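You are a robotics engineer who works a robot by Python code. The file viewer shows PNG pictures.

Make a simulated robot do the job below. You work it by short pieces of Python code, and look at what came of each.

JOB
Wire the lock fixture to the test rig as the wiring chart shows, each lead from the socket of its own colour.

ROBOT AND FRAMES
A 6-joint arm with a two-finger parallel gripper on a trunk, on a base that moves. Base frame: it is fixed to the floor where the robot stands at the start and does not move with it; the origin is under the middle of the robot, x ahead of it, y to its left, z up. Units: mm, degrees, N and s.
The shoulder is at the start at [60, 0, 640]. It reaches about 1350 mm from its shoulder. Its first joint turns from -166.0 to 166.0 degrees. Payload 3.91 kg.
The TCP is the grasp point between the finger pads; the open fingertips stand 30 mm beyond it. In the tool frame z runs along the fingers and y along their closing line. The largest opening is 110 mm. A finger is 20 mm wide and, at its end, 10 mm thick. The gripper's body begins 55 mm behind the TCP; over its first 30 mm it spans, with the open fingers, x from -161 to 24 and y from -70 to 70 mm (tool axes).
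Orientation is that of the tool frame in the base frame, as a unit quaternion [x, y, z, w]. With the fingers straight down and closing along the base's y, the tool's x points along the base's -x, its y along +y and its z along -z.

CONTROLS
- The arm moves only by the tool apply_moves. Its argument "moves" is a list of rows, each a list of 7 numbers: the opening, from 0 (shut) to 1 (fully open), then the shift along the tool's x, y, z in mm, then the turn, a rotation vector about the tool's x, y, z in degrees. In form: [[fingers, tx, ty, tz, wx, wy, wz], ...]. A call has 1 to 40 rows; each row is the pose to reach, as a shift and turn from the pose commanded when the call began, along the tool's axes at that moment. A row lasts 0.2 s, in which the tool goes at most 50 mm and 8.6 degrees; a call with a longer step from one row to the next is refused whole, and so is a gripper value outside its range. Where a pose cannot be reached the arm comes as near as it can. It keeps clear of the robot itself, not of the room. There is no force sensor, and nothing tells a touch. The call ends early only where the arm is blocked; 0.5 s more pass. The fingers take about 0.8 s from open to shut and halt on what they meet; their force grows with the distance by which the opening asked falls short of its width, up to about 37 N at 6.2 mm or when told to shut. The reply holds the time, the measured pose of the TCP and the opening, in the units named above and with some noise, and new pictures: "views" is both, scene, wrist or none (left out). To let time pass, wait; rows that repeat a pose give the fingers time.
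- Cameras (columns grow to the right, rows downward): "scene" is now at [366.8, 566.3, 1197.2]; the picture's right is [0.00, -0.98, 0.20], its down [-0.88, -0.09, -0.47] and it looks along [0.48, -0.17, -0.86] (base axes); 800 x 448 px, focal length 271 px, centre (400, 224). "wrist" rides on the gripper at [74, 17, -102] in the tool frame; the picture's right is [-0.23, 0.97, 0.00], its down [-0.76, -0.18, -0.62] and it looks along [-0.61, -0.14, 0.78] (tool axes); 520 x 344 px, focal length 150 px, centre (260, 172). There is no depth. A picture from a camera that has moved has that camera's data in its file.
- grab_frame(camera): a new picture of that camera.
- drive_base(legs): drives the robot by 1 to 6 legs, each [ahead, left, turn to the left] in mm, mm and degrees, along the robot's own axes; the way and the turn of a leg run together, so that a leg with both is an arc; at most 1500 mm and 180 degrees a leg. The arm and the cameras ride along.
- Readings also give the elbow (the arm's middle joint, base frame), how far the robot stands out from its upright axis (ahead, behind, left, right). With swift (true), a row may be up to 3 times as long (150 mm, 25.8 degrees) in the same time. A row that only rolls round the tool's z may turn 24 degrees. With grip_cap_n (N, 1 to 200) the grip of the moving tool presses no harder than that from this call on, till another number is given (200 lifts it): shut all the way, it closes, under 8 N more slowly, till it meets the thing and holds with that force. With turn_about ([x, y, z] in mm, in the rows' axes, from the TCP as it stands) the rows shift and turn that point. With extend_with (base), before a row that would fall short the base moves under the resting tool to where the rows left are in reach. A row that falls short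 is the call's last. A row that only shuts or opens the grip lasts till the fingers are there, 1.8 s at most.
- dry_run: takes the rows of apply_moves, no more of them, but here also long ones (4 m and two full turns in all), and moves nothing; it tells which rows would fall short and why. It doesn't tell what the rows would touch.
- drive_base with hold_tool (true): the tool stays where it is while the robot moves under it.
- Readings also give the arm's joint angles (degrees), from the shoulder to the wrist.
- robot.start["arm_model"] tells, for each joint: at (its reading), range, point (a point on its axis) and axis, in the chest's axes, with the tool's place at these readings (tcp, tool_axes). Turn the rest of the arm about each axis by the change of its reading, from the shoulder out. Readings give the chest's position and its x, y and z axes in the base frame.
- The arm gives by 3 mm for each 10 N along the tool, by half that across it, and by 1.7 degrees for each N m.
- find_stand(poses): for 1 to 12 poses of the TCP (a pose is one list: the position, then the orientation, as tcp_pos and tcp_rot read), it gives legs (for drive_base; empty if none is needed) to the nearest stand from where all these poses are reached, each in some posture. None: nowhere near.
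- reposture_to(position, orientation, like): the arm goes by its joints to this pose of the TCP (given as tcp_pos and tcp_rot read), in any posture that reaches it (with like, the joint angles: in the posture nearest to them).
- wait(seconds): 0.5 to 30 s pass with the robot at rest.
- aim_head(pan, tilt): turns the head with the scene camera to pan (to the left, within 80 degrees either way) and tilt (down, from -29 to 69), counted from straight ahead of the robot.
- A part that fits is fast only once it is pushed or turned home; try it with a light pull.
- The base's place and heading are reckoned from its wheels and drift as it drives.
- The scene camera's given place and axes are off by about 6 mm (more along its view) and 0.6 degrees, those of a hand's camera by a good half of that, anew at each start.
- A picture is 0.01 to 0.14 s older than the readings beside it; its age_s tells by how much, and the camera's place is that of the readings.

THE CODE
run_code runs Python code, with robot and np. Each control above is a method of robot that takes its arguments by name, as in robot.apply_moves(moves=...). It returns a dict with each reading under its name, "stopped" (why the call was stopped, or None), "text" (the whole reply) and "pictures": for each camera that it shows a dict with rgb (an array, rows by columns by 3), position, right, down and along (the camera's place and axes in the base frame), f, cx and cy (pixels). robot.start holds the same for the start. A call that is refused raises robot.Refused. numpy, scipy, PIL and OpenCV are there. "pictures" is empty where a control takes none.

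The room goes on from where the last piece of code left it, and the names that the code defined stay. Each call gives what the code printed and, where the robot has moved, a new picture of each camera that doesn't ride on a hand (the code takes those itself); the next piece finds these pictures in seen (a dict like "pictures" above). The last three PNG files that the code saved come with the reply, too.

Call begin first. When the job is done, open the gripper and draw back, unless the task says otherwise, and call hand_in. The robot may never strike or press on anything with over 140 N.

Request:
begin()

```text
The code runs in /workdir/runs/start0.
time_s: 0.0
tcp_pos: [214.4, 580.5, 1139.6]
tcp_rot: [0.0, 1.0, -0.001, -0.001]
grip_width: 110.2
joint angles: [-75.2, 1.3, 0.0, 81.5, 0.0, 97.1, 75.2]
elbow: [74.5, 60.5, 1231.0]
robot x, y, heading: [-2.5, 0.6, 0.0]
stands out: [377.0, 305.0, 650.0, 305.0]
chest position: [60.6, 0.4, 639.8]
chest axes: [[1.0, 0.0, -0.0015], [0.0, 1.0, -0.0021], [0.0015, 0.0021, 1.0]]
head pan, tilt: [-11.3, -28.6]
at 0 s; pictures: scene
```

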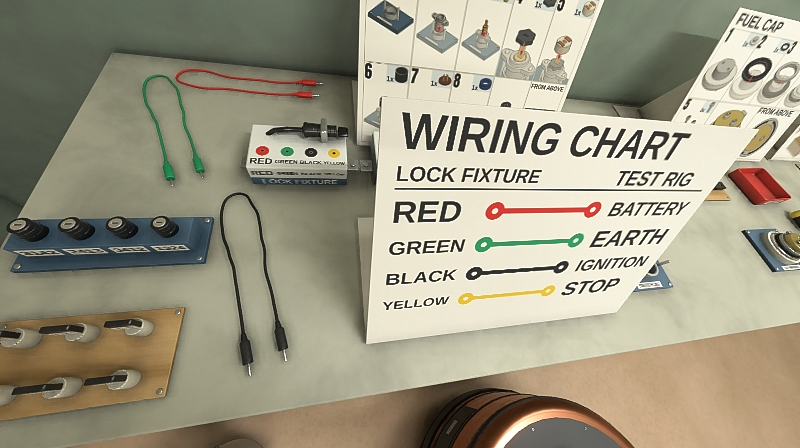

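```python
import json
from PIL import Image
for k,v in robot.start.items():
    if k not in ('pictures',): print(k, v)
r=robot.grab_frame(camera='wrist')
print(r['text'])
p=r['pictures']['wrist']
print({k:v for k,v in p.items() if k!='rgb'})
Image.fromarray(p['rgb']).resize((1040,688),Image.LANCZOS).save('w.png')
p=robot.start['pictures']['scene']
print({k:v for k,v in p.items() if k!='rgb'})
Image.fromarray(p['rgb']).resize((1600,896),Image.LANCZOS).save('s.png')
```

```text
stopped None
text time_s: 0.0
tcp_pos: [214.4, 580.5, 1139.6]
tcp_rot: [0.0, 1.0, -0.001, -0.001]
grip_width: 110.2
joint angles: [-75.2, 1.3, 0.0, 81.5, 0.0, 97.1, 75.2]
elbow: [74.5, 60.5, 1231.0]
robot x, y, heading: [-2.5, 0.6, 0.0]
stands out: [377.0, 305.0, 650.0, 305.0]
chest position: [60.6, 0.4, 639.8]
chest axes: [[1.0, 0.0, -0.0015], [0.0, 1.0, -0.0021], [0.0015, 0.0021, 1.0]]
head pan, tilt: [-11.3, -28.6]
time_s 0.0
tcp_pos [214.4, 580.5, 1139.6]
tcp_rot [0.0, 1.0, -0.001, -0.001]
grip_width 110.2
joint angles [-75.2, 1.3, 0.0, 81.5, 0.0, 97.1, 75.2]
elbow [74.5, 60.5, 1231.0]
robot x, y, heading [-2.5, 0.6, 0.0]
stands out [377.0, 305.0, 650.0, 305.0]
chest position [60.6, 0.4, 639.8]
chest axes [[1.0, 0.0, -0.0015], [0.0, 1.0, -0.0021], [0.0015, 0.0021, 1.0]]
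head pan, tilt [-11.3, -28.6]
arm_model {'at': [-75.25, 1.35, 0.0, 81.53, 0.01, 97.05, 75.24], 'range': [[-164.0, 164.0], [-84.0, 118.0], [0.0, 0.0], [2.0, 147.0], [-164.0, 164.0], [-115.0, 115.0], [-172.0, 172.0]], 'point': [[-0.7, -1.0, -149.4], [-1.0, -1.3, 0.6], [-0.2, 2.3, 178.4], [13.5, 55.6, 592.3], [56.2, 218.0, 660.3], [150.1, 574.9, 707.3], [150.2, 575.2, 637.3]], 'axis': [[0.0015, 0.0021, -1.0], [-0.967, 0.2546, -0.0009], [0.0, 0.0, 0.0], [-0.967, 0.2546, -0.0009], [0.2525, 0.9593, 0.1263], [-0.967, 0.2546, -0.0008], [0.0017, 0.0032, -1.0]], 'slides': [False, False, False, False, False, False, False], 'tcp': [150.4, 575.6, 502.3], 'tool_axes': [[-1.0, -0.0003, -0.0017], [-0.0003, 1.0, 0.0032], [0.0017, 0.0032, -1.0]]}
taken
{'position': array([ 139.6,  595.9, 1240.1]), 'right': array([ 0.2268,  0.974 , -0.0018]), 'down': array([ 0.7624, -0.1764,  0.6226]), 'along': array([ 0.6061, -0.1425, -0.7825]), 'f': 149.8, 'cx': 260.0, 'cy': 172.0, 'age_s': 0.044}
{'position': array([ 366.8,  566.3, 1197.2]), 'right': array([ 5.000e-04, -9.804e-01,  1.971e-01]), 'down': array([-0.8782, -0.0947, -0.4689]), 'along': array([ 0.4783, -0.1729, -0.861 ]), 'f': 270.7, 'cx': 400.0, 'cy': 224.0, 'age_s': 0.025}
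at 0 s; pictures: w.png, s.png
```

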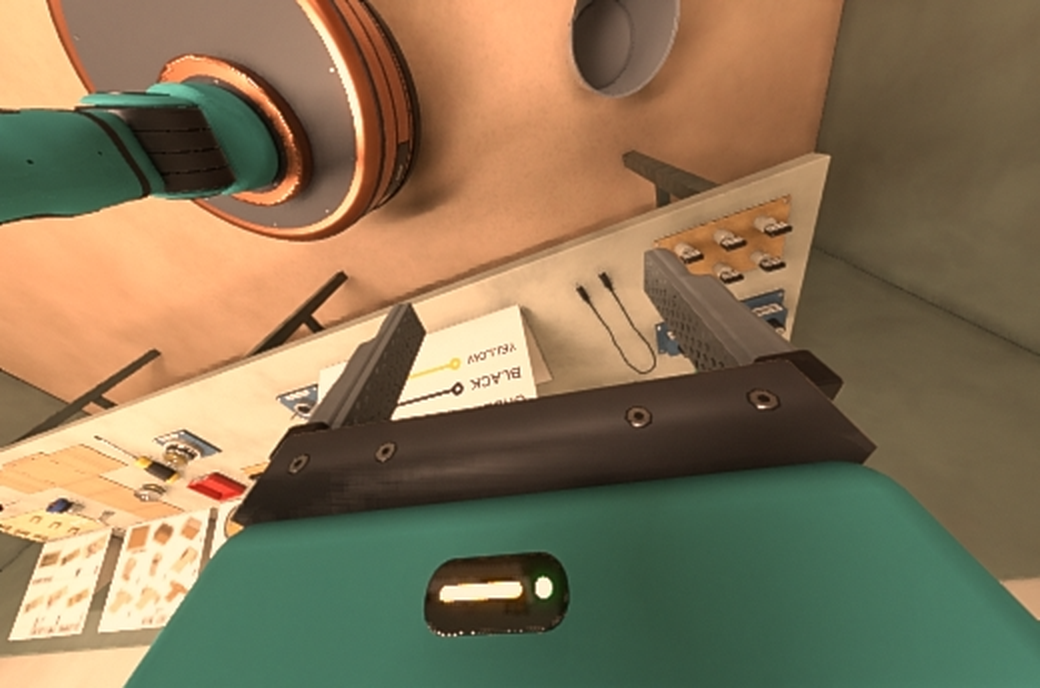

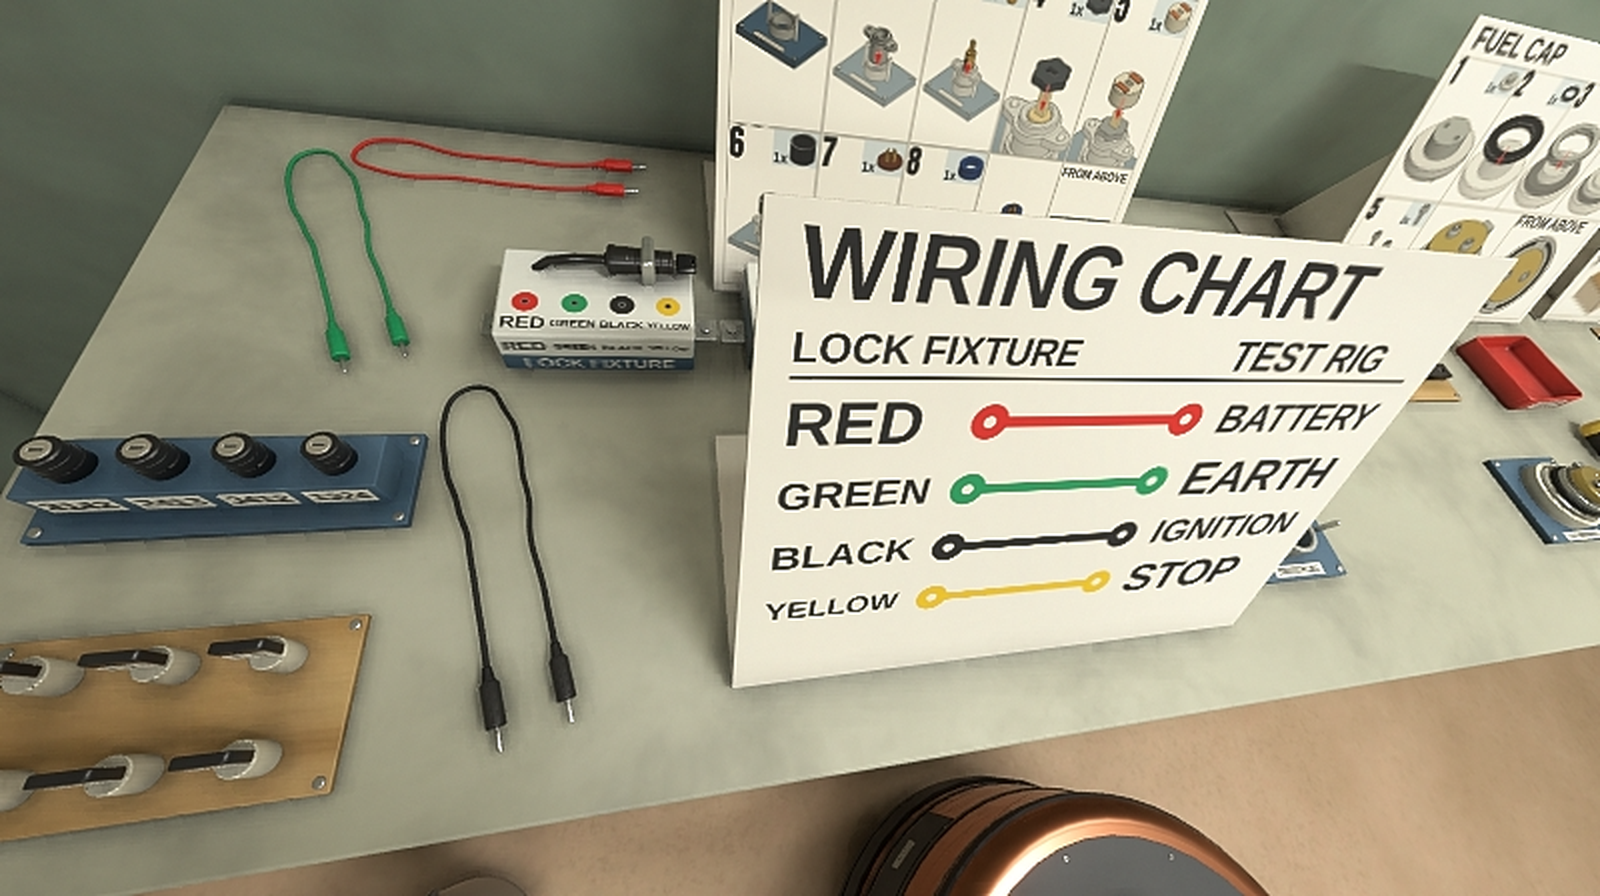

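```python
from scipy.spatial.transform import Rotation as Rot
import cv2, time
np.set_printoptions(precision=2,suppress=True,linewidth=150)
def caminfo(p): return {k:(np.round(v,3).tolist() if hasattr(v,'shape') else v) for k,v in p.items() if k!='rgb'}
def save(p,name,s=2,box=None):
    im=Image.fromarray(p['rgb'])
    if box: im=im.crop(box)
    im.resize((int(im.width*s),int(im.height*s)),Image.LANCZOS).save(name)
def ray(p,u,v):
    d=np.array(p['along'])+np.array(p['right'])*(u-p['cx'])/p['f']+np.array(p['down'])*(v-p['cy'])/p['f']
    return d/np.linalg.norm(d)
def onz(p,u,v,z):
    d=ray(p,u,v); o=np.array(p['position']); return o+d*(z-o[2])/d[2]
def proj(p,X):
    d=np.array(X,float)-np.array(p['position']); z=d@np.array(p['along'])
    return np.array([p['cx']+p['f']*(d@np.array(p['right']))/z,p['cy']+p['f']*(d@np.array(p['down']))/z]).T
def tri(obs):
    A=np.zeros((3,3));b=np.zeros(3)
    for p,u,v in obs:
        d=ray(p,u,v);M=np.eye(3)-np.outer(d,d);A+=M;b+=M@np.array(p['position'])
    X=np.linalg.solve(A,b)
    return X,[np.round(proj(p,X)-[u,v],1).tolist() for p,u,v in obs]
S0=robot.start['pictures']['scene']
r=robot.aim_head(pan=0,tilt=0)
print(r['text']); print(caminfo(r['pictures']['scene']))
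```

```text
time_s: 1.3
tcp_pos: [214.5, 580.6, 1139.2]
tcp_rot: [0.0, 1.0, -0.001, -0.001]
grip_width: 110.2
joint angles: [-75.2, 1.4, 0.0, 81.5, 0.0, 97.1, 75.2]
elbow: [71.8, 59.9, 1232.2]
robot x, y, heading: [-2.5, 0.6, 0.0]
stands out: [341.0, 305.0, 651.0, 305.0]
chest position: [60.6, 0.4, 639.8]
chest axes: [[1.0, 0.0, -0.0015], [0.0, 1.0, -0.0021], [0.0015, 0.0021, 1.0]]
head pan, tilt: [0.0, -0.1]
{'position': [324.2, 580.6, 1171.8], 'right': [0.0, -1.0, 0.002], 'down': [-1.0, -0.0, 0.001], 'along': [-0.001, -0.002, -1.0], 'f': 270.7, 'cx': 400.0, 'cy': 224.0, 'age_s': 0.024}
at 1 s; pictures: scene
```

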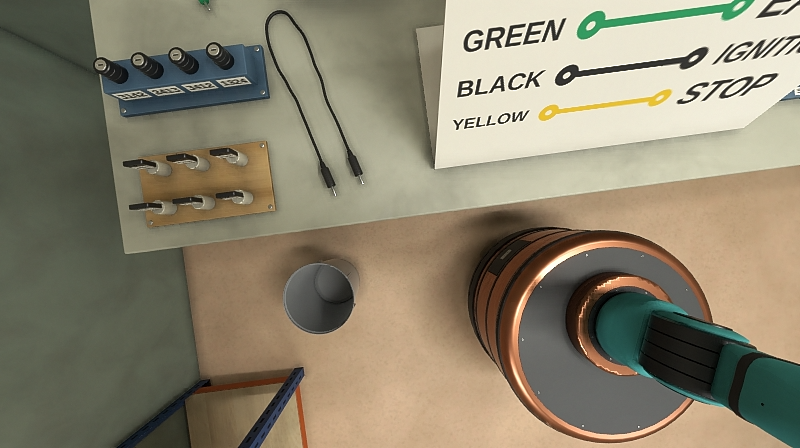

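```python
S1=r['pictures']['scene']
W0=robot.grab_frame(camera='wrist')['pictures']['wrist']
print(tri([(S0,249.5,375),(S1,335,195),(W0,578/2,286/2)]))
print(tri([(S0,285.5,360),(S1,363,183),(W0,602/2,272/2)]))
print(tri([(S0,366.5,343),(S1,435,168),(W0,520/2,305/2)]))
for z in (750,800,850):
    print(z,[onz(S0,*q,z) for q in [(366.5,343),(616,312),(113,53),(262,150),(334,153),(172,186),(322,83)]])
r=robot.aim_head(pan=0,tilt=69)
print(r['text']); print(caminfo(r['pictures']['scene']))
```

```text
(array([358.17, 646.11, 858.2 ]), [[7.2, 6.1], [7.8, -0.7], [6.1, 0.8]])
(array([380.64, 649.13, 776.73]), [[-10.9, -0.6], [-10.6, 1.9], [-8.8, 2.0]])
(array([401.3 , 532.27, 794.02]), [[-0.3, -0.3], [-1.0, 0.4], [-0.5, 0.2]])
750 [array([404.57, 528.11, 750.  ]), array([467.72,  51.29, 750.  ]), array([ 963.55, 1101.69,  750.  ]), array([752.19, 755.63, 750.  ]), array([769.88, 618.05, 750.  ]), array([646.49, 876.23, 750.  ]), array([987.97, 671.81, 750.  ])]
800 [array([400.34, 532.38, 800.  ]), array([456.44, 108.87, 800.  ]), array([ 896.83, 1041.83,  800.  ]), array([709.1 , 734.46, 800.  ]), array([724.81, 612.27, 800.  ]), array([615.22, 841.58, 800.  ]), array([918.52, 660.02, 800.  ])]
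850 [array([396.12, 536.65, 850.  ]), array([445.15, 166.45, 850.  ]), array([830.11, 981.97, 850.  ]), array([666.01, 713.29, 850.  ]), array([679.74, 606.48, 850.  ]), array([583.95, 806.93, 850.  ]), array([849.07, 648.22, 850.  ])]
time_s: 2.7
tcp_pos: [214.5, 580.6, 1139.3]
tcp_rot: [0.0, 1.0, -0.001, -0.001]
grip_width: 110.2
joint angles: [-75.2, 1.4, 0.0, 81.5, 0.0, 97.1, 75.2]
elbow: [71.8, 59.9, 1232.2]
robot x, y, heading: [-2.5, 0.6, 0.0]
stands out: [324.0, 305.0, 651.0, 305.0]
chest position: [60.6, 0.4, 639.8]
chest axes: [[1.0, 0.0, -0.0015], [0.0, 1.0, -0.0021], [0.0015, 0.0021, 1.0]]
head pan, tilt: [0.0, 30.2]
cut short: leg 1
{'position': [272.5, 580.6, 1172.3], 'right': [0.0, -1.0, 0.002], 'down': [-0.863, 0.001, 0.505], 'along': [-0.505, -0.002, -0.863], 'f': 270.7, 'cx': 400.0, 'cy': 224.0, 'age_s': 0.042}
at 3 s; pictures: scene
```

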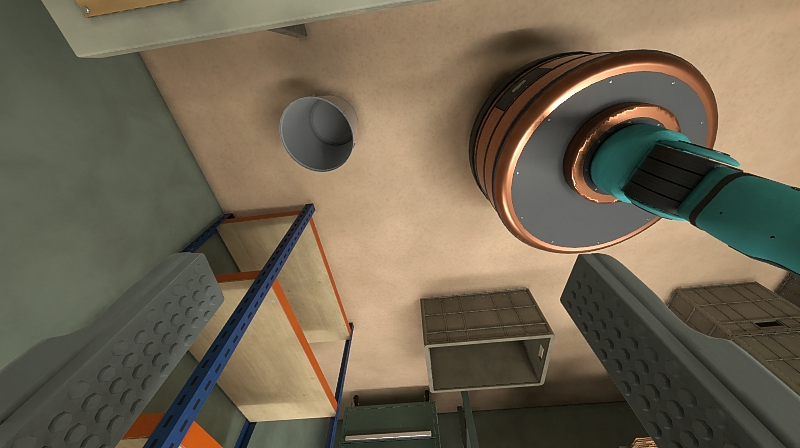

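```python
ST={'grip':1.0}
def upd(r):
    ST['p']=np.array(r['tcp_pos'],float); ST['R']=Rot.from_quat(r['tcp_rot']); ST['w']=r['grip_width']; ST['q']=r.get('joint angles'); ST['r']=r
    return r
upd(r)
print(r.keys())
def rows_to(wps,step=35,astep=6,grip=None):
    p0,R0=ST['p'],ST['R']; rows=[]; pp,Rp=p0,R0
    g=ST['grip'] if grip is None else grip
    for p,R in wps:
        p=np.array(p,float); R=Rp if R is None else R
        rv=(Rp.inv()*R).as_rotvec()
        n=max(1,int(np.ceil(max(np.linalg.norm(p-pp)/step,np.degrees(np.linalg.norm(rv))/astep))))
        for i in range(1,n+1):
            pi=pp+(p-pp)*i/n; Ri=Rp*Rot.from_rotvec(rv*i/n)
            rows.append([g]+R0.inv().apply(pi-p0).tolist()+np.degrees((R0.inv()*Ri).as_rotvec()).tolist())
        pp,Rp=p,R
    return rows
def brief(r):
    print('t',r['time_s'],'p',r['tcp_pos'],'rot',r['tcp_rot'],'w',r['grip_width'],'q',r.get('joint angles'),'stopped',r['stopped'])
    if 'short' in r['text'] or 'block' in r['text']: print(r['text'])
def go(p,R=None,step=35,astep=6,grip=None,views='none',quiet=False,**kw):
    p=np.array(p,float); R=ST['R'] if R is None else R
    if grip is not None: ST['grip']=grip
    while True:
        rows=rows_to([(p,R)],step,astep)
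        last=len(rows)<=40
        r=upd(robot.apply_moves(moves=rows[:40],views=views if last else 'none',**kw))
        if last or r['stopped'] or 'short' in r['text']: break
    if not quiet or r['stopped']: brief(r)
    return r
def dry(p,R=None):
    r=robot.dry_run(moves=rows_to([(p,R)],100,20)); print(r['text'])
def down(yaw=0):
    return Rot.from_euler('z',yaw,degrees=True)*Rot.from_quat([0,1,0,0])
def shot(cam='scene'):
    return robot.grab_frame(camera=cam)['pictures'][cam]
upd(robot.aim_head(pan=0,tilt=0))
dry([300,560,1300],down(0))
r=go([300,560,1300],down(0))
r=upd(robot.aim_head(pan=0,tilt=-20))
S2=r['pictures']['scene']; print(caminfo(S2))
save(S2,'s.png')
```

```text
dict_keys(['stopped', 'text', 'time_s', 'tcp_pos', 'tcp_rot', 'grip_width', 'joint angles', 'elbow', 'robot x, y, heading', 'stands out', 'chest position', 'chest axes', 'head pan, tilt', 'cut short', 'pictures'])
would fall short: row 2 (row 2: joint 5 at its end (1 is at the shoulder); short by 7.0 mm and 0.0 degrees; no clear posture reaches the last pose from here; it does with the base 100.0 mm ahead and 0.0 to the left; it does with the tool turned by [11.0, 11.0, 0.0] degrees about the base axes; with extend_with the robot looks for a place from which the rows are in reach)
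t 6.4 p [293.6, 557.6, 1293.9] rot [-0.001, 1.0, 0.004, 0.002] w 110.2 q [-67.4, 7.8, 0.0, 56.4, -0.1, 115.1, 67.4] stopped None
time_s: 6.4
tcp_pos: [293.6, 557.6, 1293.9]
tcp_rot: [-0.001, 1.0, 0.004, 0.002]
grip_width: 110.2
joint angles: [-67.4, 7.8, 0.0, 56.4, -0.1, 115.1, 67.4]
elbow: [110.1, 116.3, 1219.8]
out of reach, approached as far as the arm can: row 6 (row 6: joint 5 at its end (1 is at the shoulder); short by 6.0 mm and 0.0 degrees)
joints allow a turn about the tool's z of: [60.0, -200.0]
robot x, y, heading: [-2.5, 0.6, 0.0]
stands out: [420.0, 305.0, 628.0, 305.0]
chest position: [60.8, 0.5, 639.8]
chest axes: [[1.0, 0.0, -0.0018], [0.0, 1.0, -0.0022], [0.0018, 0.0022, 1.0]]
head pan, tilt: [0.0, 0.1]
{'position': [434.9, 558.0, 1342.2], 'right': [0.0, -1.0, -0.008], 'down': [-0.939, 0.003, -0.345], 'along': [0.345, 0.008, -0.939], 'f': 270.7, 'cx': 400.0, 'cy': 224.0, 'age_s': 0.042}
at 8 s; pictures: scene, s.png
```

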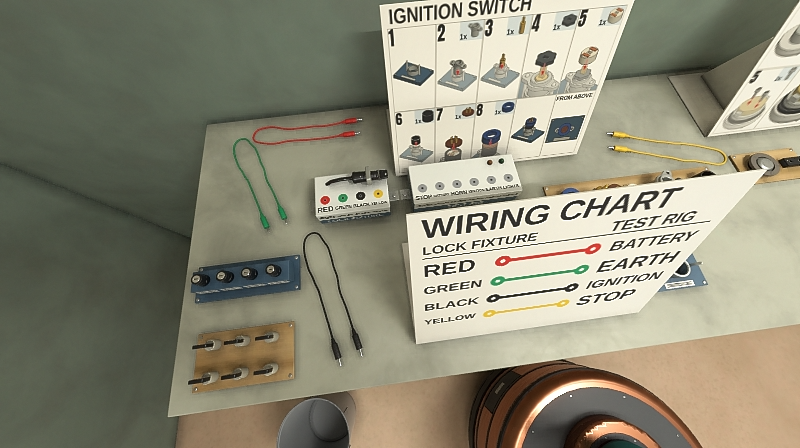

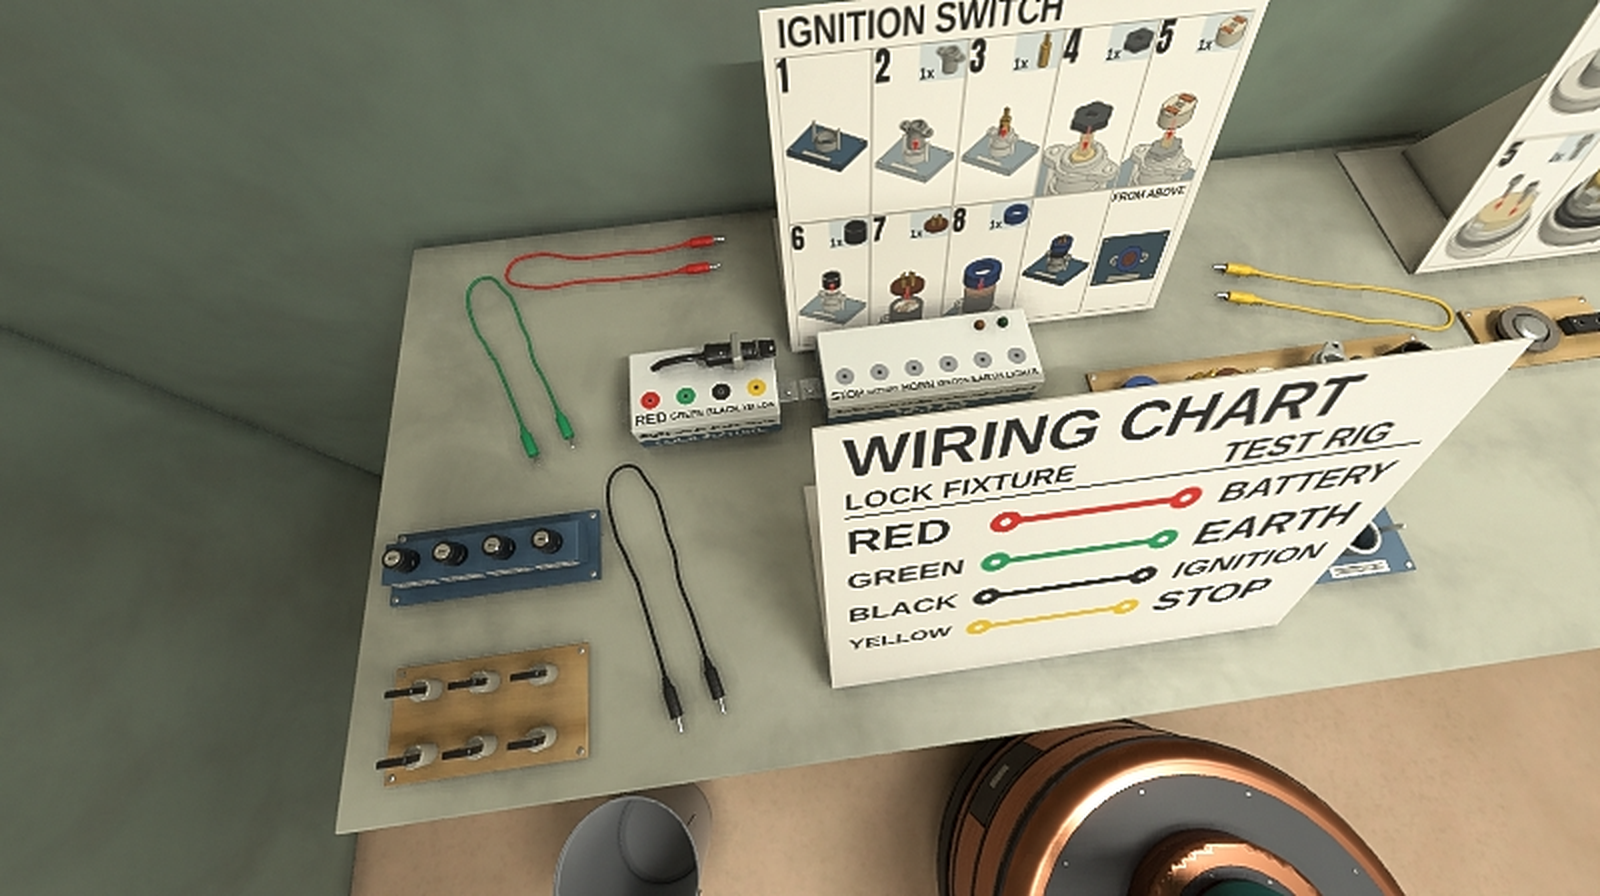

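```python
pts={'chartTL':((762,194),(812,428)),'chartTR':((1515,257),(1537,335)),'chartBL':((733,687),(833,688)),'chartBR':((1232,625),(1277,624)),
'redsock':((524,301),(649,400)),'grnsock':((573,302),(685,396)),'blksock':((621,305),(721,392)),'yelsock':((668,307),(756,387)),
'tableFarL':((226,106),(414,249)),'blk1':((500,750),(681,731)),'blk2':((572,721),(725,712)),'grn1':((345,372),(538,466)),'grn2':((406,358),(573,448)),
'red1':((645,166),(724,239)),'red2':((639,191),(720,265)),'ignBL':((716,290),(792,350)),'lockTop':((647,240),(735,335))}
for k,(a,b) in pts.items():
    print(k,tri([(S0,a[0]/2,a[1]/2),(S2,b[0]/2,b[1]/2)]))
for k,q in {'tblNL':(336,833),'tblNR':(1600,650),'y1':(1213,266),'y2':(1216,295),'yloop':(1453,315),'ignBR':(1152,307),'fuelBL':(1417,272),'fuelB':(1338,152)}.items(): print(k,onz(S2,q[0]/2,q[1]/2,795))
for q in [(844,376),(879,372),(913,368),(948,364),(982,359),(1016,355)]: print(onz(S2,q[0]/2,q[1]/2,845))
print(robot.start['arm_model'])
```

```text
chartTL (array([ 549.39,  553.81, 1062.88]), [[0.3, 0.1], [-0.2, -0.0]])
chartTR (array([ 605.88,  130.86, 1065.23]), [[0.5, 0.1], [-0.4, -0.2]])
chartBL (array([399.6 , 532.25, 800.99]), [[0.1, 0.1], [-0.1, -0.0]])
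chartBR (array([455.03, 113.07, 803.17]), [[-0.1, -0.1], [0.1, 0.1]])
redsock (array([670.35, 715.57, 843.81]), [[0.1, 0.0], [-0.1, 0.0]])
grnsock (array([673.05, 678.78, 847.18]), [[0.3, 0.0], [-0.2, 0.0]])
blksock (array([678.41, 643.03, 845.14]), [[0.4, 0.1], [-0.3, 0.0]])
yelsock (array([685.15, 607.17, 842.8 ]), [[0.0, 0.0], [-0.0, -0.0]])
tableFarL (array([ 901.64, 1045.55,  796.44]), [[0.3, 0.0], [-0.2, 0.0]])
blk1 (array([362.93, 670.8 , 791.51]), [[0.1, -0.0], [-0.1, 0.0]])
blk2 (array([378.9 , 631.32, 795.15]), [[0.4, -0.1], [-0.3, 0.1]])
grn1 (array([613.24, 838.16, 803.5 ]), [[0.3, -0.0], [-0.2, 0.1]])
grn2 (array([635.46, 806.07, 798.19]), [[-0.1, 0.0], [0.1, -0.0]])
red1 (array([899.05, 655.04, 814.21]), [[0.3, 0.1], [-0.3, -0.0]])
red2 (array([864.35, 657.69, 809.73]), [[-0.2, -0.0], [0.2, -0.0]])
ignBL (array([753.36, 570.7 , 800.07]), [[-0.4, -0.1], [0.3, 0.0]])
lockTop (array([730.73, 628.26, 868.51]), [[0.5, 0.1], [-0.4, 0.0]])
tblNL [284.78 960.78 795.  ]
tblNR [ 432.29 -187.13  795.  ]
y1 [871.03  58.68 795.  ]
y2 [829.03  66.1  795.  ]
yloop [ 799.72 -202.04  795.  ]
ignBR [812.59 145.75 795.  ]
fuelBL [ 860.72 -184.02  795.  ]
fuelB [1054.5  -155.04  795.  ]
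[696.28 516.75 845.  ]
[700.75 480.59 845.  ]
[705.25 445.29 845.  ]
[709.76 408.79 845.  ]
[715.48 373.02 845.  ]
[720.04 337.2  845.  ]
{'at': [-75.25, 1.35, 0.0, 81.53, 0.01, 97.05, 75.24], 'range': [[-164.0, 164.0], [-84.0, 118.0], [0.0, 0.0], [2.0, 147.0], [-164.0, 164.0], [-115.0, 115.0], [-172.0, 172.0]], 'point': [[-0.7, -1.0, -149.4], [-1.0, -1.3, 0.6], [-0.2, 2.3, 178.4], [13.5, 55.6, 592.3], [56.2, 218.0, 660.3], [150.1, 574.9, 707.3], [150.2, 575.2, 637.3]], 'axis': [[0.0015, 0.0021, -1.0], [-0.967, 0.2546, -0.0009], [0.0, 0.0, 0.0], [-0.967, 0.2546, -0.0009], [0.2525, 0.9593, 0.1263], [-0.967, 0.2546, -0.0008], [0.0017, 0.0032, -1.0]], 'slides': [False, False, False, False, False, False, False], 'tcp': [150.4, 575.6, 502.3], 'tool_axes': [[-1.0, -0.0003, -0.0017], [-0.0003, 1.0, 0.0032], [0.0017, 0.0032, -1.0]]}
at 8 s; pictures: none, as the robot has not moved
```

```python
r=upd(robot.aim_head(pan=-80,tilt=20)); S3=r['pictures']['scene']; print(r['text'],caminfo(S3)); save(S3,'a.png',1.5)
r=upd(robot.aim_head(pan=0,tilt=15)); S4=r['pictures']['scene']; print(r['text'],caminfo(S4)); save(S4,'b.png',1.5)
W1=shot('wrist'); save(W1,'w.png',2)
```

```text
time_s: 9.6
tcp_pos: [293.9, 558.0, 1293.7]
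tcp_rot: [-0.001, 1.0, 0.004, 0.002]
grip_width: 110.2
joint angles: [-67.4, 7.8, 0.0, 56.4, -0.1, 115.1, 67.3]
elbow: [109.4, 114.9, 1218.2]
robot x, y, heading: [-2.5, 0.6, 0.0]
stands out: [409.0, 305.0, 628.0, 305.0]
chest position: [60.8, 0.6, 639.8]
chest axes: [[1.0, 0.0, -0.0019], [0.0, 1.0, -0.0023], [0.0019, 0.0023, 1.0]]
head pan, tilt: [-80.1, 19.9] {'position': [369.3, 460.3, 1405.7], 'right': [-0.004, -0.18, 0.984], 'down': [-0.94, 0.335, 0.057], 'along': [-0.34, -0.925, -0.171], 'f': 270.7, 'cx': 400.0, 'cy': 224.0, 'age_s': 0.041}
time_s: 11.5
tcp_pos: [293.9, 558.0, 1293.7]
tcp_rot: [-0.001, 1.0, 0.004, 0.002]
grip_width: 110.2
joint angles: [-67.4, 7.8, 0.0, 56.4, -0.1, 115.1, 67.3]
elbow: [109.4, 114.9, 1218.2]
robot x, y, heading: [-2.5, 0.6, 0.0]
stands out: [412.0, 305.0, 628.0, 305.0]
chest position: [60.8, 0.6, 639.8]
chest axes: [[1.0, 0.0, -0.0019], [0.0, 1.0, -0.0023], [0.0019, 0.0023, 1.0]]
head pan, tilt: [0.0, 15.1] {'position': [378.1, 558.2, 1324.5], 'right': [0.0, -1.0, -0.009], 'down': [-0.967, -0.002, 0.256], 'along': [-0.256, 0.009, -0.967], 'f': 270.7, 'cx': 400.0, 'cy': 224.0, 'age_s': 0.04}
at 12 s; pictures: scene, a.png, b.png, w.png
```

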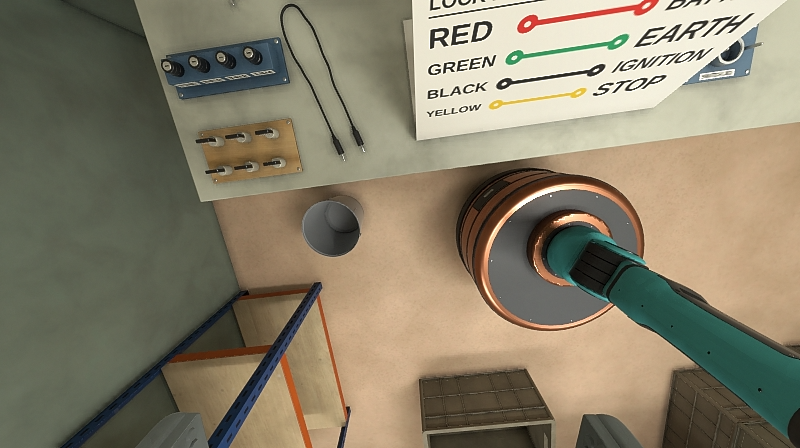

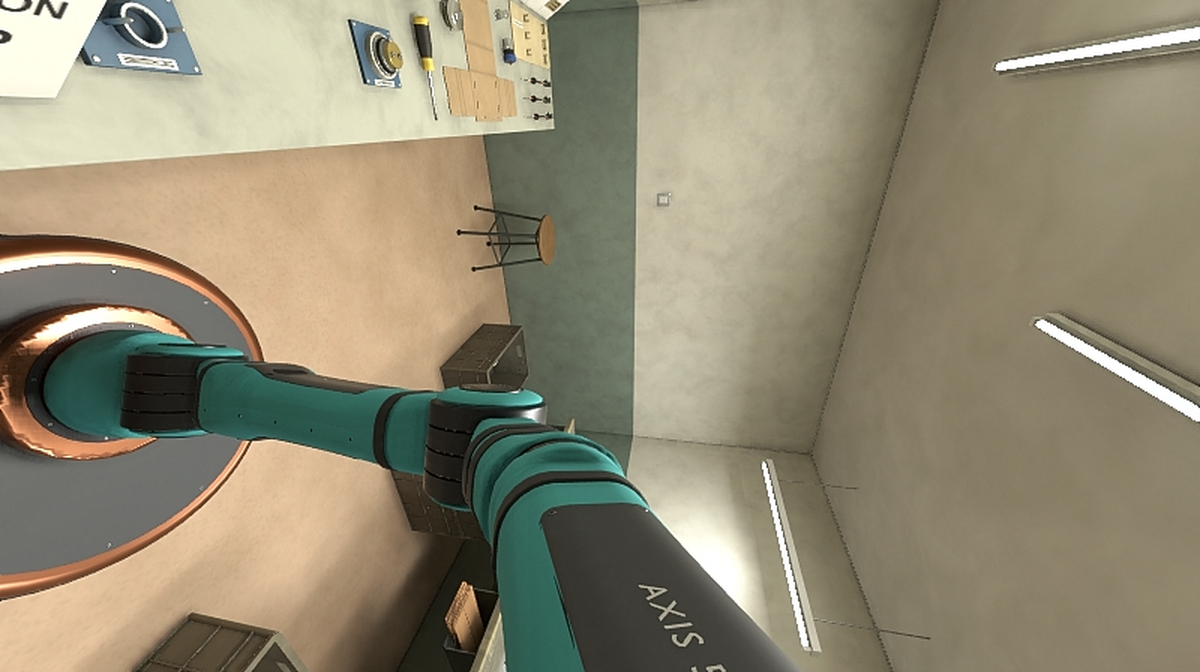

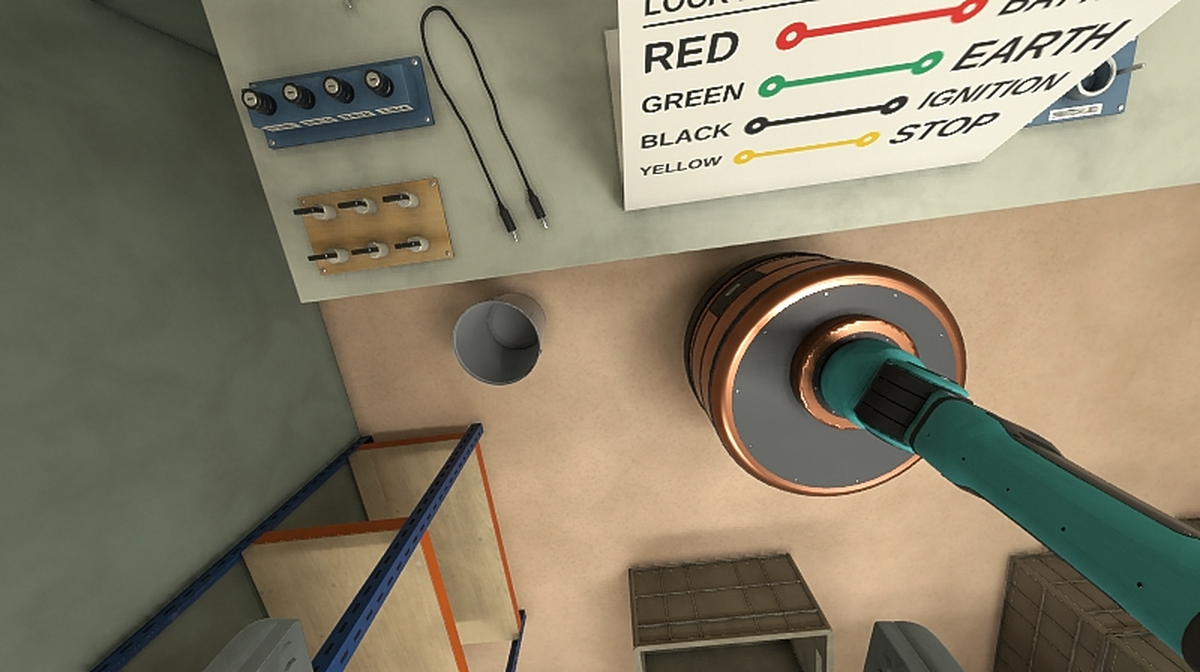

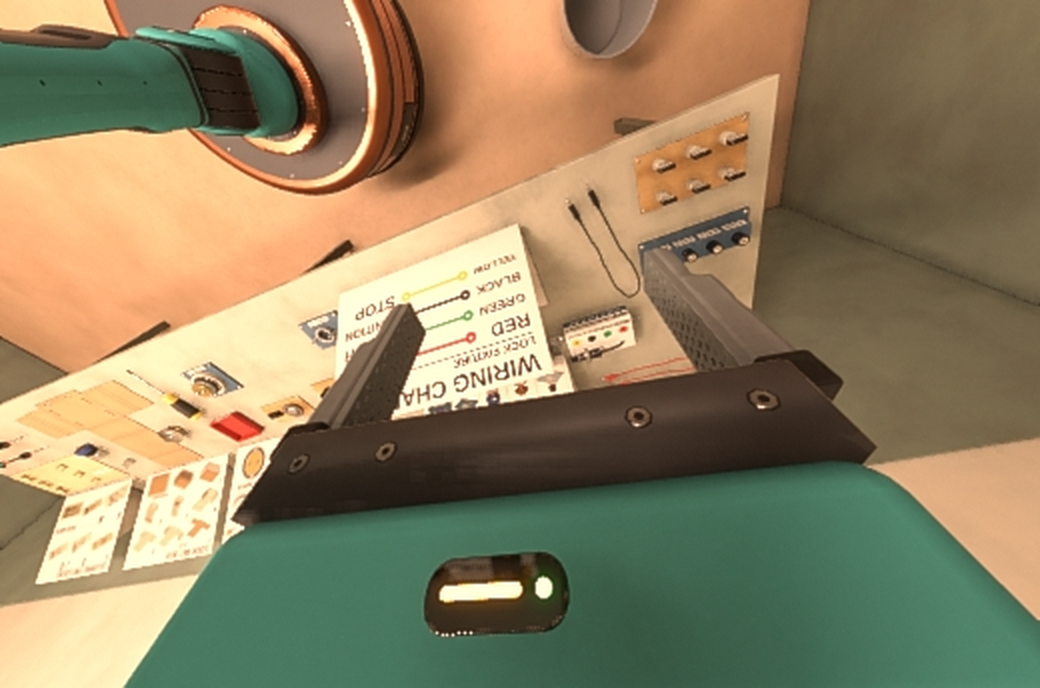

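```python
YAW=7.5
TF={'R':Rot.from_euler('z',YAW,degrees=True),'t':np.zeros(3)}
def T2B(q): return TF['R'].apply(np.array(q,float))+TF['t']
def B2T(p): return TF['R'].inv().apply(np.array(p,float)-TF['t'])
print('legL',B2T(tri([(W0,625/2,157/2),(W1,616/2,123/2)])[0]),B2T(onz(W0,625/2,157/2,30)))
print('legM',B2T(onz(W0,342/2,274/2,30)),B2T(onz(W1,350/2,243/2,30)))
print('bin rim',B2T(tri([(S4,497/1.5,342/1.5),(S1,319,298),(W0,625/2,35/2)])[0]), B2T(onz(S4,515/1.5,325/1.5,0)))
print('shelf',B2T(onz(S4,478/1.5,428/1.5,0)),B2T(onz(S4,365/1.5,440/1.5,0)),B2T(onz(S4,522/1.5,612/1.5,0)))
print('crate',B2T(onz(S4,630/1.5,570/1.5,0)),B2T(onz(S4,790/1.5,553/1.5,0)))
print('wall',B2T(onz(S4,330/1.5,330/1.5,0)))
AM=robot.start['arm_model']
IDX=[0,1,3,4,5,6]
def fk(q7):
    R=np.eye(3);t=np.zeros(3);pts=[];axs=[]
    for i in range(7):
        a=np.array(AM['axis'][i]);c=np.array(AM['point'][i])
        pts.append(R@c+t); axs.append(R@a)
        if i==2: continue
        Ri=Rot.from_rotvec(a/np.linalg.norm(a)*np.radians(q7[i]-AM['at'][i])).as_matrix()
        t=R@(c-Ri@c)+t; R=R@Ri
    return R@np.array(AM['tcp'])+t, R@np.array(AM['tool_axes']).T, np.array(pts), np.array(axs)
def chest(r=None):
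    r=r or ST['r']; return np.array(r['chest position']),np.array(r['chest axes']).T
def ik(p,R,q0,ch=None):
    c,C=ch or chest(); pt=C.T@(np.array(p)-c); Rt=C.T@R.as_matrix(); q=np.array(q0,float)
    for it in range(60):
        x,Rx,pts,axs=fk(q)
        e=np.r_[pt-x,200*Rot.from_matrix(Rt@Rx.T).as_rotvec()]
        if np.linalg.norm(e)<0.2: break
        J=np.array([np.r_[np.cross(axs[i],x-pts[i]),200*axs[i]] for i in IDX]).T
        dq=np.degrees(np.linalg.solve(J.T@J+25*np.eye(6),J.T@e)); m=np.abs(dq).max()
        q[IDX]+=dq*min(1,15/m)
    return q,np.linalg.norm(e)
c,C=chest(); x,Rx,pts,axs=fk(ST['q']); print(c+C@x,ST['p'],[c+C@p for p in pts])
print(ik([500,600,1100],down(7.5),ST['q']))
```

```text
legL [467.78 859.06  48.8 ] [471.49 859.68  30.  ]
legM [ 478.98 -358.47   30.  ] [ 484.72 -344.89   30.  ]
bin rim [179.05 845.33 227.12] [176.32 839.64   0.  ]
shelf [-181.55 1041.91    0.  ] [-176.89 1461.23    0.  ] [-1023.97  1034.01     0.  ]
crate [-868.    568.75    0.  ] [-863.32  -60.83    0.  ]
wall [ 239.61 1464.59    0.  ]
[ 291.45  554.39 1296.06] [ 293.9  558.  1293.7] [array([ 59.82,  -0.74, 490.4 ]), array([ 59.8 ,  -0.69, 640.4 ]), array([ 69.14,  21.55, 816.6 ]), array([ 108.61,  115.92, 1221.42]), array([ 161.54,  242.96, 1339.24]), array([ 290.31,  552.22, 1501.05]), array([ 290.7 ,  553.02, 1431.05])]
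(array([-53.78,  15.79,   0.  ,  67.81,  -0.01,  96.37,  46.29]), np.float64(0.08770684933067457))
at 12 s; pictures: none, as the robot has not moved
```

```python
r=upd(robot.drive_base(legs=[[0,0,7.5],[0,330,0],[130,0,0]])); print(r['text'])
print(B2T(ST['p']),B2T(r['chest position']))
r=upd(robot.aim_head(pan=0,tilt=0)); S5=r['pictures']['scene']; save(S5,'a.png',2)
```

```text
time_s: 15.4
tcp_pos: [299.8, 935.1, 1293.3]
tcp_rot: [-0.066, 0.998, 0.004, 0.001]
grip_width: 110.2
joint angles: [-67.4, 7.8, 0.0, 56.4, -0.1, 115.1, 67.4]
elbow: [172.6, 475.5, 1216.8]
robot x, y, heading: [79.8, 342.2, 7.8]
stands out: [412.0, 305.0, 628.0, 305.0]
chest position: [141.8, 351.9, 639.6]
chest axes: [[0.991, 0.1338, -0.0021], [-0.1338, 0.991, -0.0023], [0.0017, 0.0026, 1.0]]
head pan, tilt: [0.0, 15.1]
[ 419.29  887.97 1293.3 ] [186.52 330.38 639.6 ]
at 17 s; pictures: scene, a.png
```

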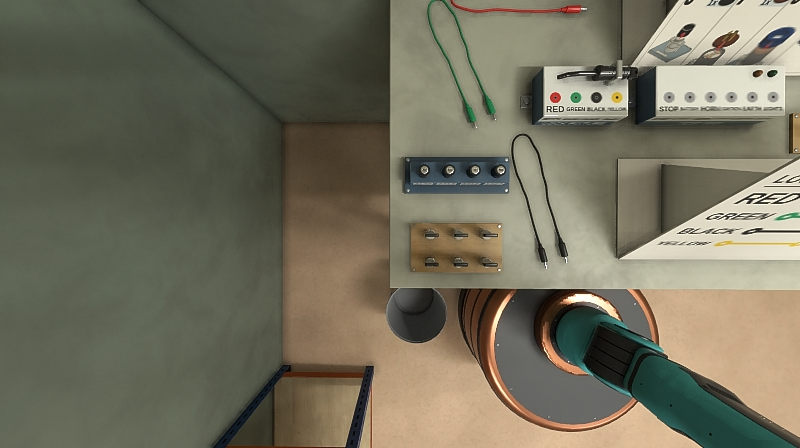

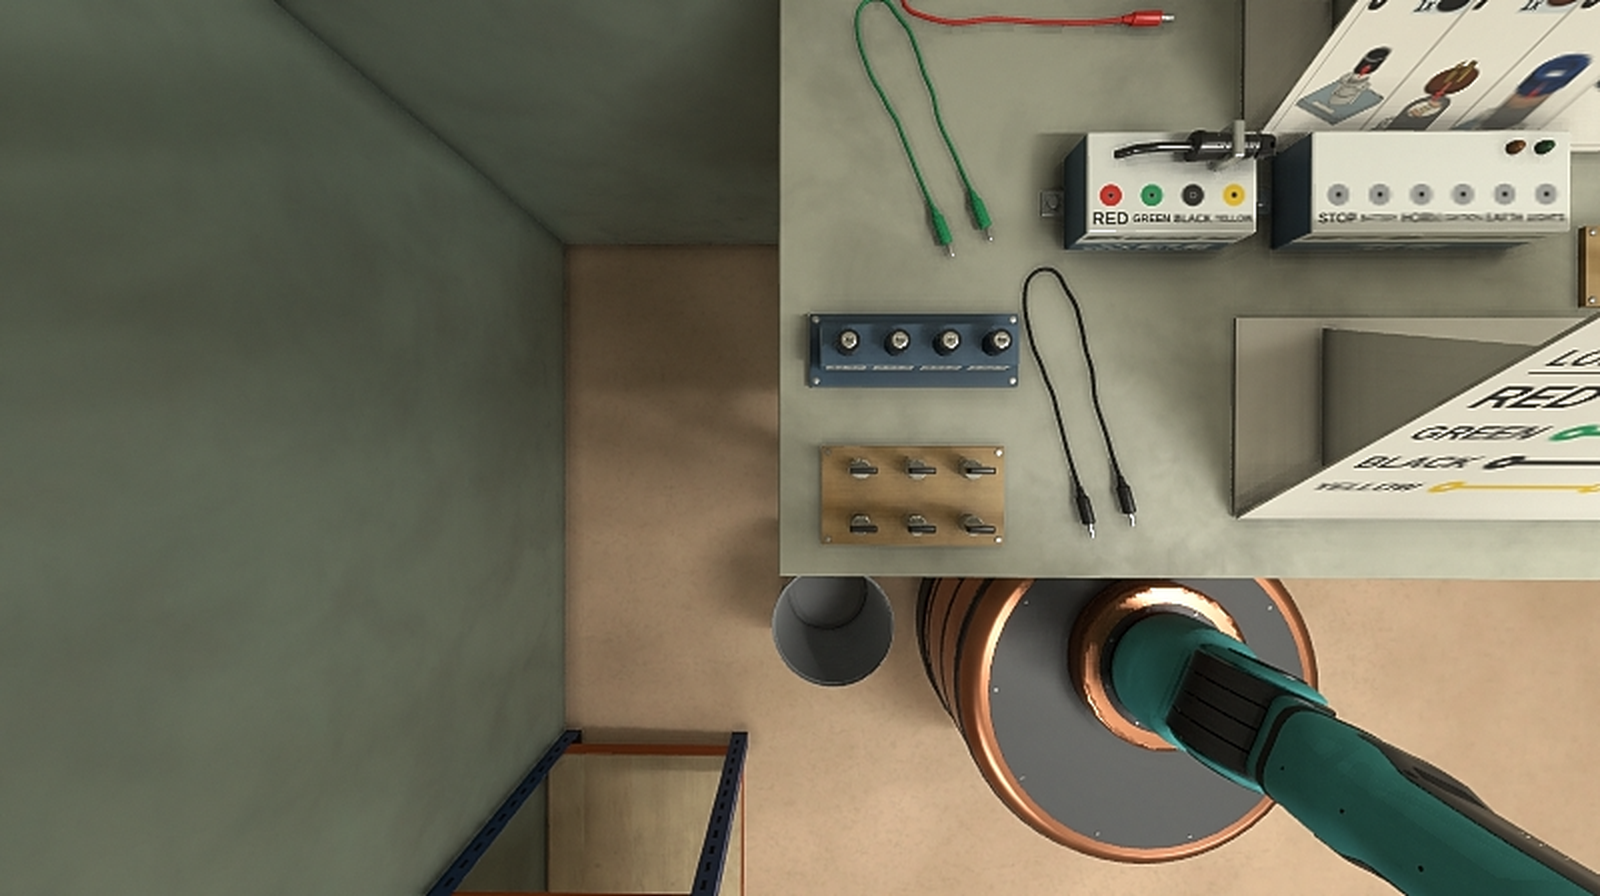

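```python
def oT(p,u,v,z,s=2): return B2T(onz(p,u/s,v/s,z))
for k,(u,v,z) in {'tblNL':(780,575,798),'tblN2':(1590,579,798),'chartBL':(1235,517,800),'chartBaseRear':(1235,318,800),'wedge':(1324,329,800),'ignBase':(1243,130,800),
 'lockFL_top':(1087,229,845),'lockFR_top':(1256,230,845),'lockBL_top':(1087,133,845),'lockFL_bot':(1065,249,798),'rigFL':(1312,231,845),'rigFR':(1568,232,845),'rigBL':(1312,131,845),
 'red':(1110,194,845),'yel':(1234,194,845),'stop':(1338,193,845),'lights':(1546,193,845),
 'blueFR':(1018,387,800),'blueBR':(1018,315,800),'blueBL':(808,315,800),'woodFR':(1004,545,802),'woodBR':(1004,447,802),'tray':(1580,228,800),'tray2':(1580,305,800),
 'b1':(1092,537,803),'b2':(1133,526,803),'g1':(952,256,803),'g2':(992,241,803),'r':(1175,18,803)}.items(): print(k,oT(S5,u,v,z))
```

```text
tblNL [404.75 912.22 798.  ]
tblN2 [405.46 130.36 798.  ]
chartBL [463.85 472.04 800.  ]
chartBaseRear [656.51 472.29 800.  ]
wedge [645.99 386.85 800.  ]
ignBase [838.9  464.82 800.  ]
lockFL_top [724.45 638.39 845.  ]
lockFR_top [723.56 489.38 845.  ]
lockBL_top [809.91 638.57 845.  ]
lockFL_bot [724.1  635.38 798.  ]
rigFL [722.67 440.19 845.  ]
rigFR [721.79 216.5  845.  ]
rigBL [811.35 440.26 845.  ]
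red [755.59 618.13 845.  ]
yel [755.52 508.77 845.  ]
stop [756.34 417.41 845.  ]
lights [756.23 235.63 845.  ]
blueFR [589.1 681.5 800. ]
blueBR [659.11 681.68 800.  ]
blueBL [658.82 885.78 800.  ]
woodFR [435.94 695.4  802.  ]
woodBR [530.74 695.64 802.  ]
tray [743.76 142.48 800.  ]
tray2 [669.52 142.53 800.  ]
b1 [444.27 611.24 803.  ]
b2 [455.07 571.95 803.  ]
g1 [715.43 746.64 803.  ]
g2 [729.97 708.09 803.  ]
r [945.59 532.53 803.  ]
at 17 s; pictures: none, as the robot has not moved
```

```python
from scipy.spatial import cKDTree
def quad(o,a,b,d=6):
    o,a,b=map(lambda x:np.array(x,float),(o,a,b))
    s=np.linspace(0,1,int(np.linalg.norm(a)/d)+2);t=np.linspace(0,1,int(np.linalg.norm(b)/d)+2)
    return (o+s[:,None,None]*a+t[None,:,None]*b).reshape(-1,3)
def boxp(u0,u1,v0,v1,z0,z1,d=4):
    U,V,Z=[u1-u0,0,0],[0,v1-v0,0],[0,0,z1-z0]
    return np.vstack([quad([u0,v0,z1],U,V,d),quad([u0,v0,z0],U,Z,d),quad([u0,v1,z0],U,Z,d),quad([u0,v0,z0],V,Z,d),quad([u1,v0,z0],V,Z,d)])
# ignition card top from S2
o=B2T(S2['position']); d=TF['R'].inv().apply(ray(S2,761/2,10/2)); n=np.array([np.cos(np.radians(30)),0,-0.5]); s=((np.array([821,0,800])-o)@n)/(d@n); print('ign top',o+s*d)
OB={'table':np.vstack([quad([405,-500,798],[625,0,0],[0,1412,0],8),quad([405,-500,765],[0,0,33],[0,1412,0],8)]),
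'chart':np.vstack([quad([464,48,800],[152,0,266],[0,426,0]),quad([616,135,1066],[35,0,-266],[0,253,0])]),
'ign':quad([819,34,800],[175,0,303],[0,432,0]),
'fuel':quad([829,-720,800],[175,0,303],[0,430,0]),
'lockbox':boxp(724,810,489,638,798,845),'lock':boxp(778,818,488,615,845,880),'rig':boxp(722,811,216,440,798,845),'lamps':boxp(785,808,230,272,845,858),
'blue':boxp(589,659,681,886,798,860),'keys':boxp(436,531,695,880,798,860),'tray':boxp(669,744,-250,142,798,860)}
KD={k:cKDTree(v) for k,v in OB.items()}
def headpos(pan,tilt):
    v=Rot.from_euler('y',tilt,degrees=True).apply([-26,0,97]); piv=np.array([-84,0,-129.])
    return piv+Rot.from_euler('x',-pan,degrees=True).apply(v),piv
print(headpos(0,30),headpos(-80,20),headpos(-11.3,-28.6))
def seg(a,b,r,name,n=None):
    a=np.array(a,float);b=np.array(b,float);n=n or int(np.linalg.norm(b-a)/(r*0.5))+2
    return [(a+(b-a)*t,r,name) for t in np.linspace(0,1,n)]
def toolsph(head,w):
    L=[]
    for x in(-14,14): L+=seg([x,-60,-65],[x,60,-65],12,'body',9)
    for x in(-22,22):
        for z in(-100,-130): L+=seg([x,-55,z],[x,55,z],22,'body',6)
    L+=seg([74,17,-104],[40,10,-130],20,'wcam')
    h,pv=headpos(*head); L+=seg(pv,h,17,'head')+seg(pv,[-30,0,-135],28,'headpivot')
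    for s in(-1,1):
        for x in(-5,5): L+=seg([x,s*(w/2+5),25],[x,s*(w/2+10),-50],5.5,'finger',12)
    return L
def clearance(p,R,q,head,w,ch=None):
    c,C=ch or chest(); x,Rx,pts,axs=fk(q); pts=pts@C.T+c; axs=axs@C.T
    wr=pts[5]; f0=wr-axs[4]*547
    L=seg(pts[1],pts[3],70,'upper')+seg(f0,wr-axs[4]*350,62,'fore0')+seg(wr-axs[4]*350,wr,50,'fore')+seg(wr,p+R.apply([0,0,-140]),52,'wrist')
    L+=[(p+R.apply(a),r,n) for a,r,n in toolsph(head,w)]
    P=B2T(np.array([l[0] for l in L])); rr=np.array([l[1] for l in L]); out={}
    for k,t in KD.items():
        d=t.query(P)[0]-rr
        if k=='table': d=np.where((P[:,2]<798)&(P[:,2]>700)&(P[:,0]>405),-50,d)
        for nm in set(l[2] for l in L):
            out[(nm,k)]=min(d[i] for i,l in enumerate(L) if l[2]==nm)
    return out
RNG=np.array(AM['range'])
def check(wps,head=None,w=None,q0=None,start=None,show=4,ch=None):
    head=head or ST['r']['head pan, tilt']; w=ST['w'] if w is None else w
    pp,Rp=start or (ST['p'],ST['R']); q=np.array(ST['q'] if q0 is None else q0,float); worst={}; marg=999; jm=None; jump=0
    for p,R in wps:
        p=np.array(p,float); R=Rp if R is None else R; rv=(Rp.inv()*R).as_rotvec()
        n=max(1,int(np.ceil(max(np.linalg.norm(p-pp)/30,np.degrees(np.linalg.norm(rv))/8))))
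        for i in range(1,n+1):
            pi=pp+(p-pp)*i/n; Ri=Rp*Rot.from_rotvec(rv*i/n); qn,e=ik(pi,Ri,q,ch); jump=max(jump,np.abs(qn-q).max()); q=qn
            m=np.minimum(q-RNG[:,0],RNG[:,1]-q)[IDX]
            if e>2: m=m*0-99
            if m.min()<marg: marg=m.min(); jm=IDX[m.argmin()]
            for k,v in clearance(pi,Ri,q,head,w,ch).items(): worst[k]=min(worst.get(k,999),v)
        pp,Rp=p,R
    ws=sorted(worst.items(),key=lambda x:x[1])
    if show: print('qend',np.round(q),'jointmargin %.0f idx %s jump %.0f'%(marg,jm,jump),[(a+'/'+b,round(v)) for (a,b),v in ws[:show]])
    return marg,ws,q
def RT(yaw=0,lean=0):
    # tool down in the table frame; yaw: head side points to this table direction; lean>0: head side goes up (tool z swings toward the head side)
    return TF['R']*Rot.from_euler('z',yaw,degrees=True)*Rot.from_quat([0,1,0,0])*Rot.from_euler('y',-lean,degrees=True)
print(B2T(RT(0,30).apply([0,0,1])))
def sgo(pT,R=None,minc=8,**kw):
    p=T2B(pT); m,ws,q=check([(p,R)],show=3)
    if m<1 or ws[0][1]<minc: raise Exception('unsafe')
    return go(p,R,**kw)
sgo([640,720,1100],RT(0))
sgo([630,640,960],RT(0))
S6=shot(); save(S6,'a.png',2)
```

```text
ign top [ 972.64  467.89 1062.65]
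(array([-58.02,   0.  , -32.  ]), array([ -84.,    0., -129.])) (array([ -75.26,  -98.52, -111.63]), array([ -84.,    0., -129.])) (array([-153.26,  -14.25,  -57.69]), array([ -84.,    0., -129.]))
[ 0.5   0.   -0.87]
qend [-41.   1.   0.  86.  -0.  93.  41.] jointmargin 2 idx 5 jump 4 [('upper/table', 136), ('finger/chart', 182), ('upper/chart', 195)]
t 19.1 p [540.5, 798.7, 1098.4] rot [-0.068, 0.998, 0.001, -0.003] w 110.2 q [-40.6, 0.6, 0.0, 86.5, 0.2, 92.8, 40.6] stopped None
qend [-35.  -5.   0. 107.  -0.  78.  35.] jointmargin 25 idx 5 jump 4 [('finger/blue', 70), ('body/chart', 89), ('finger/chart', 102)]
t 20.7 p [540.9, 714.8, 962.6] rot [-0.063, 0.998, 0.001, 0.002] w 110.2 q [-34.7, -5.3, 0.0, 106.9, -0.1, 78.0, 35.2] stopped None
at 21 s; pictures: scene, a.png
```

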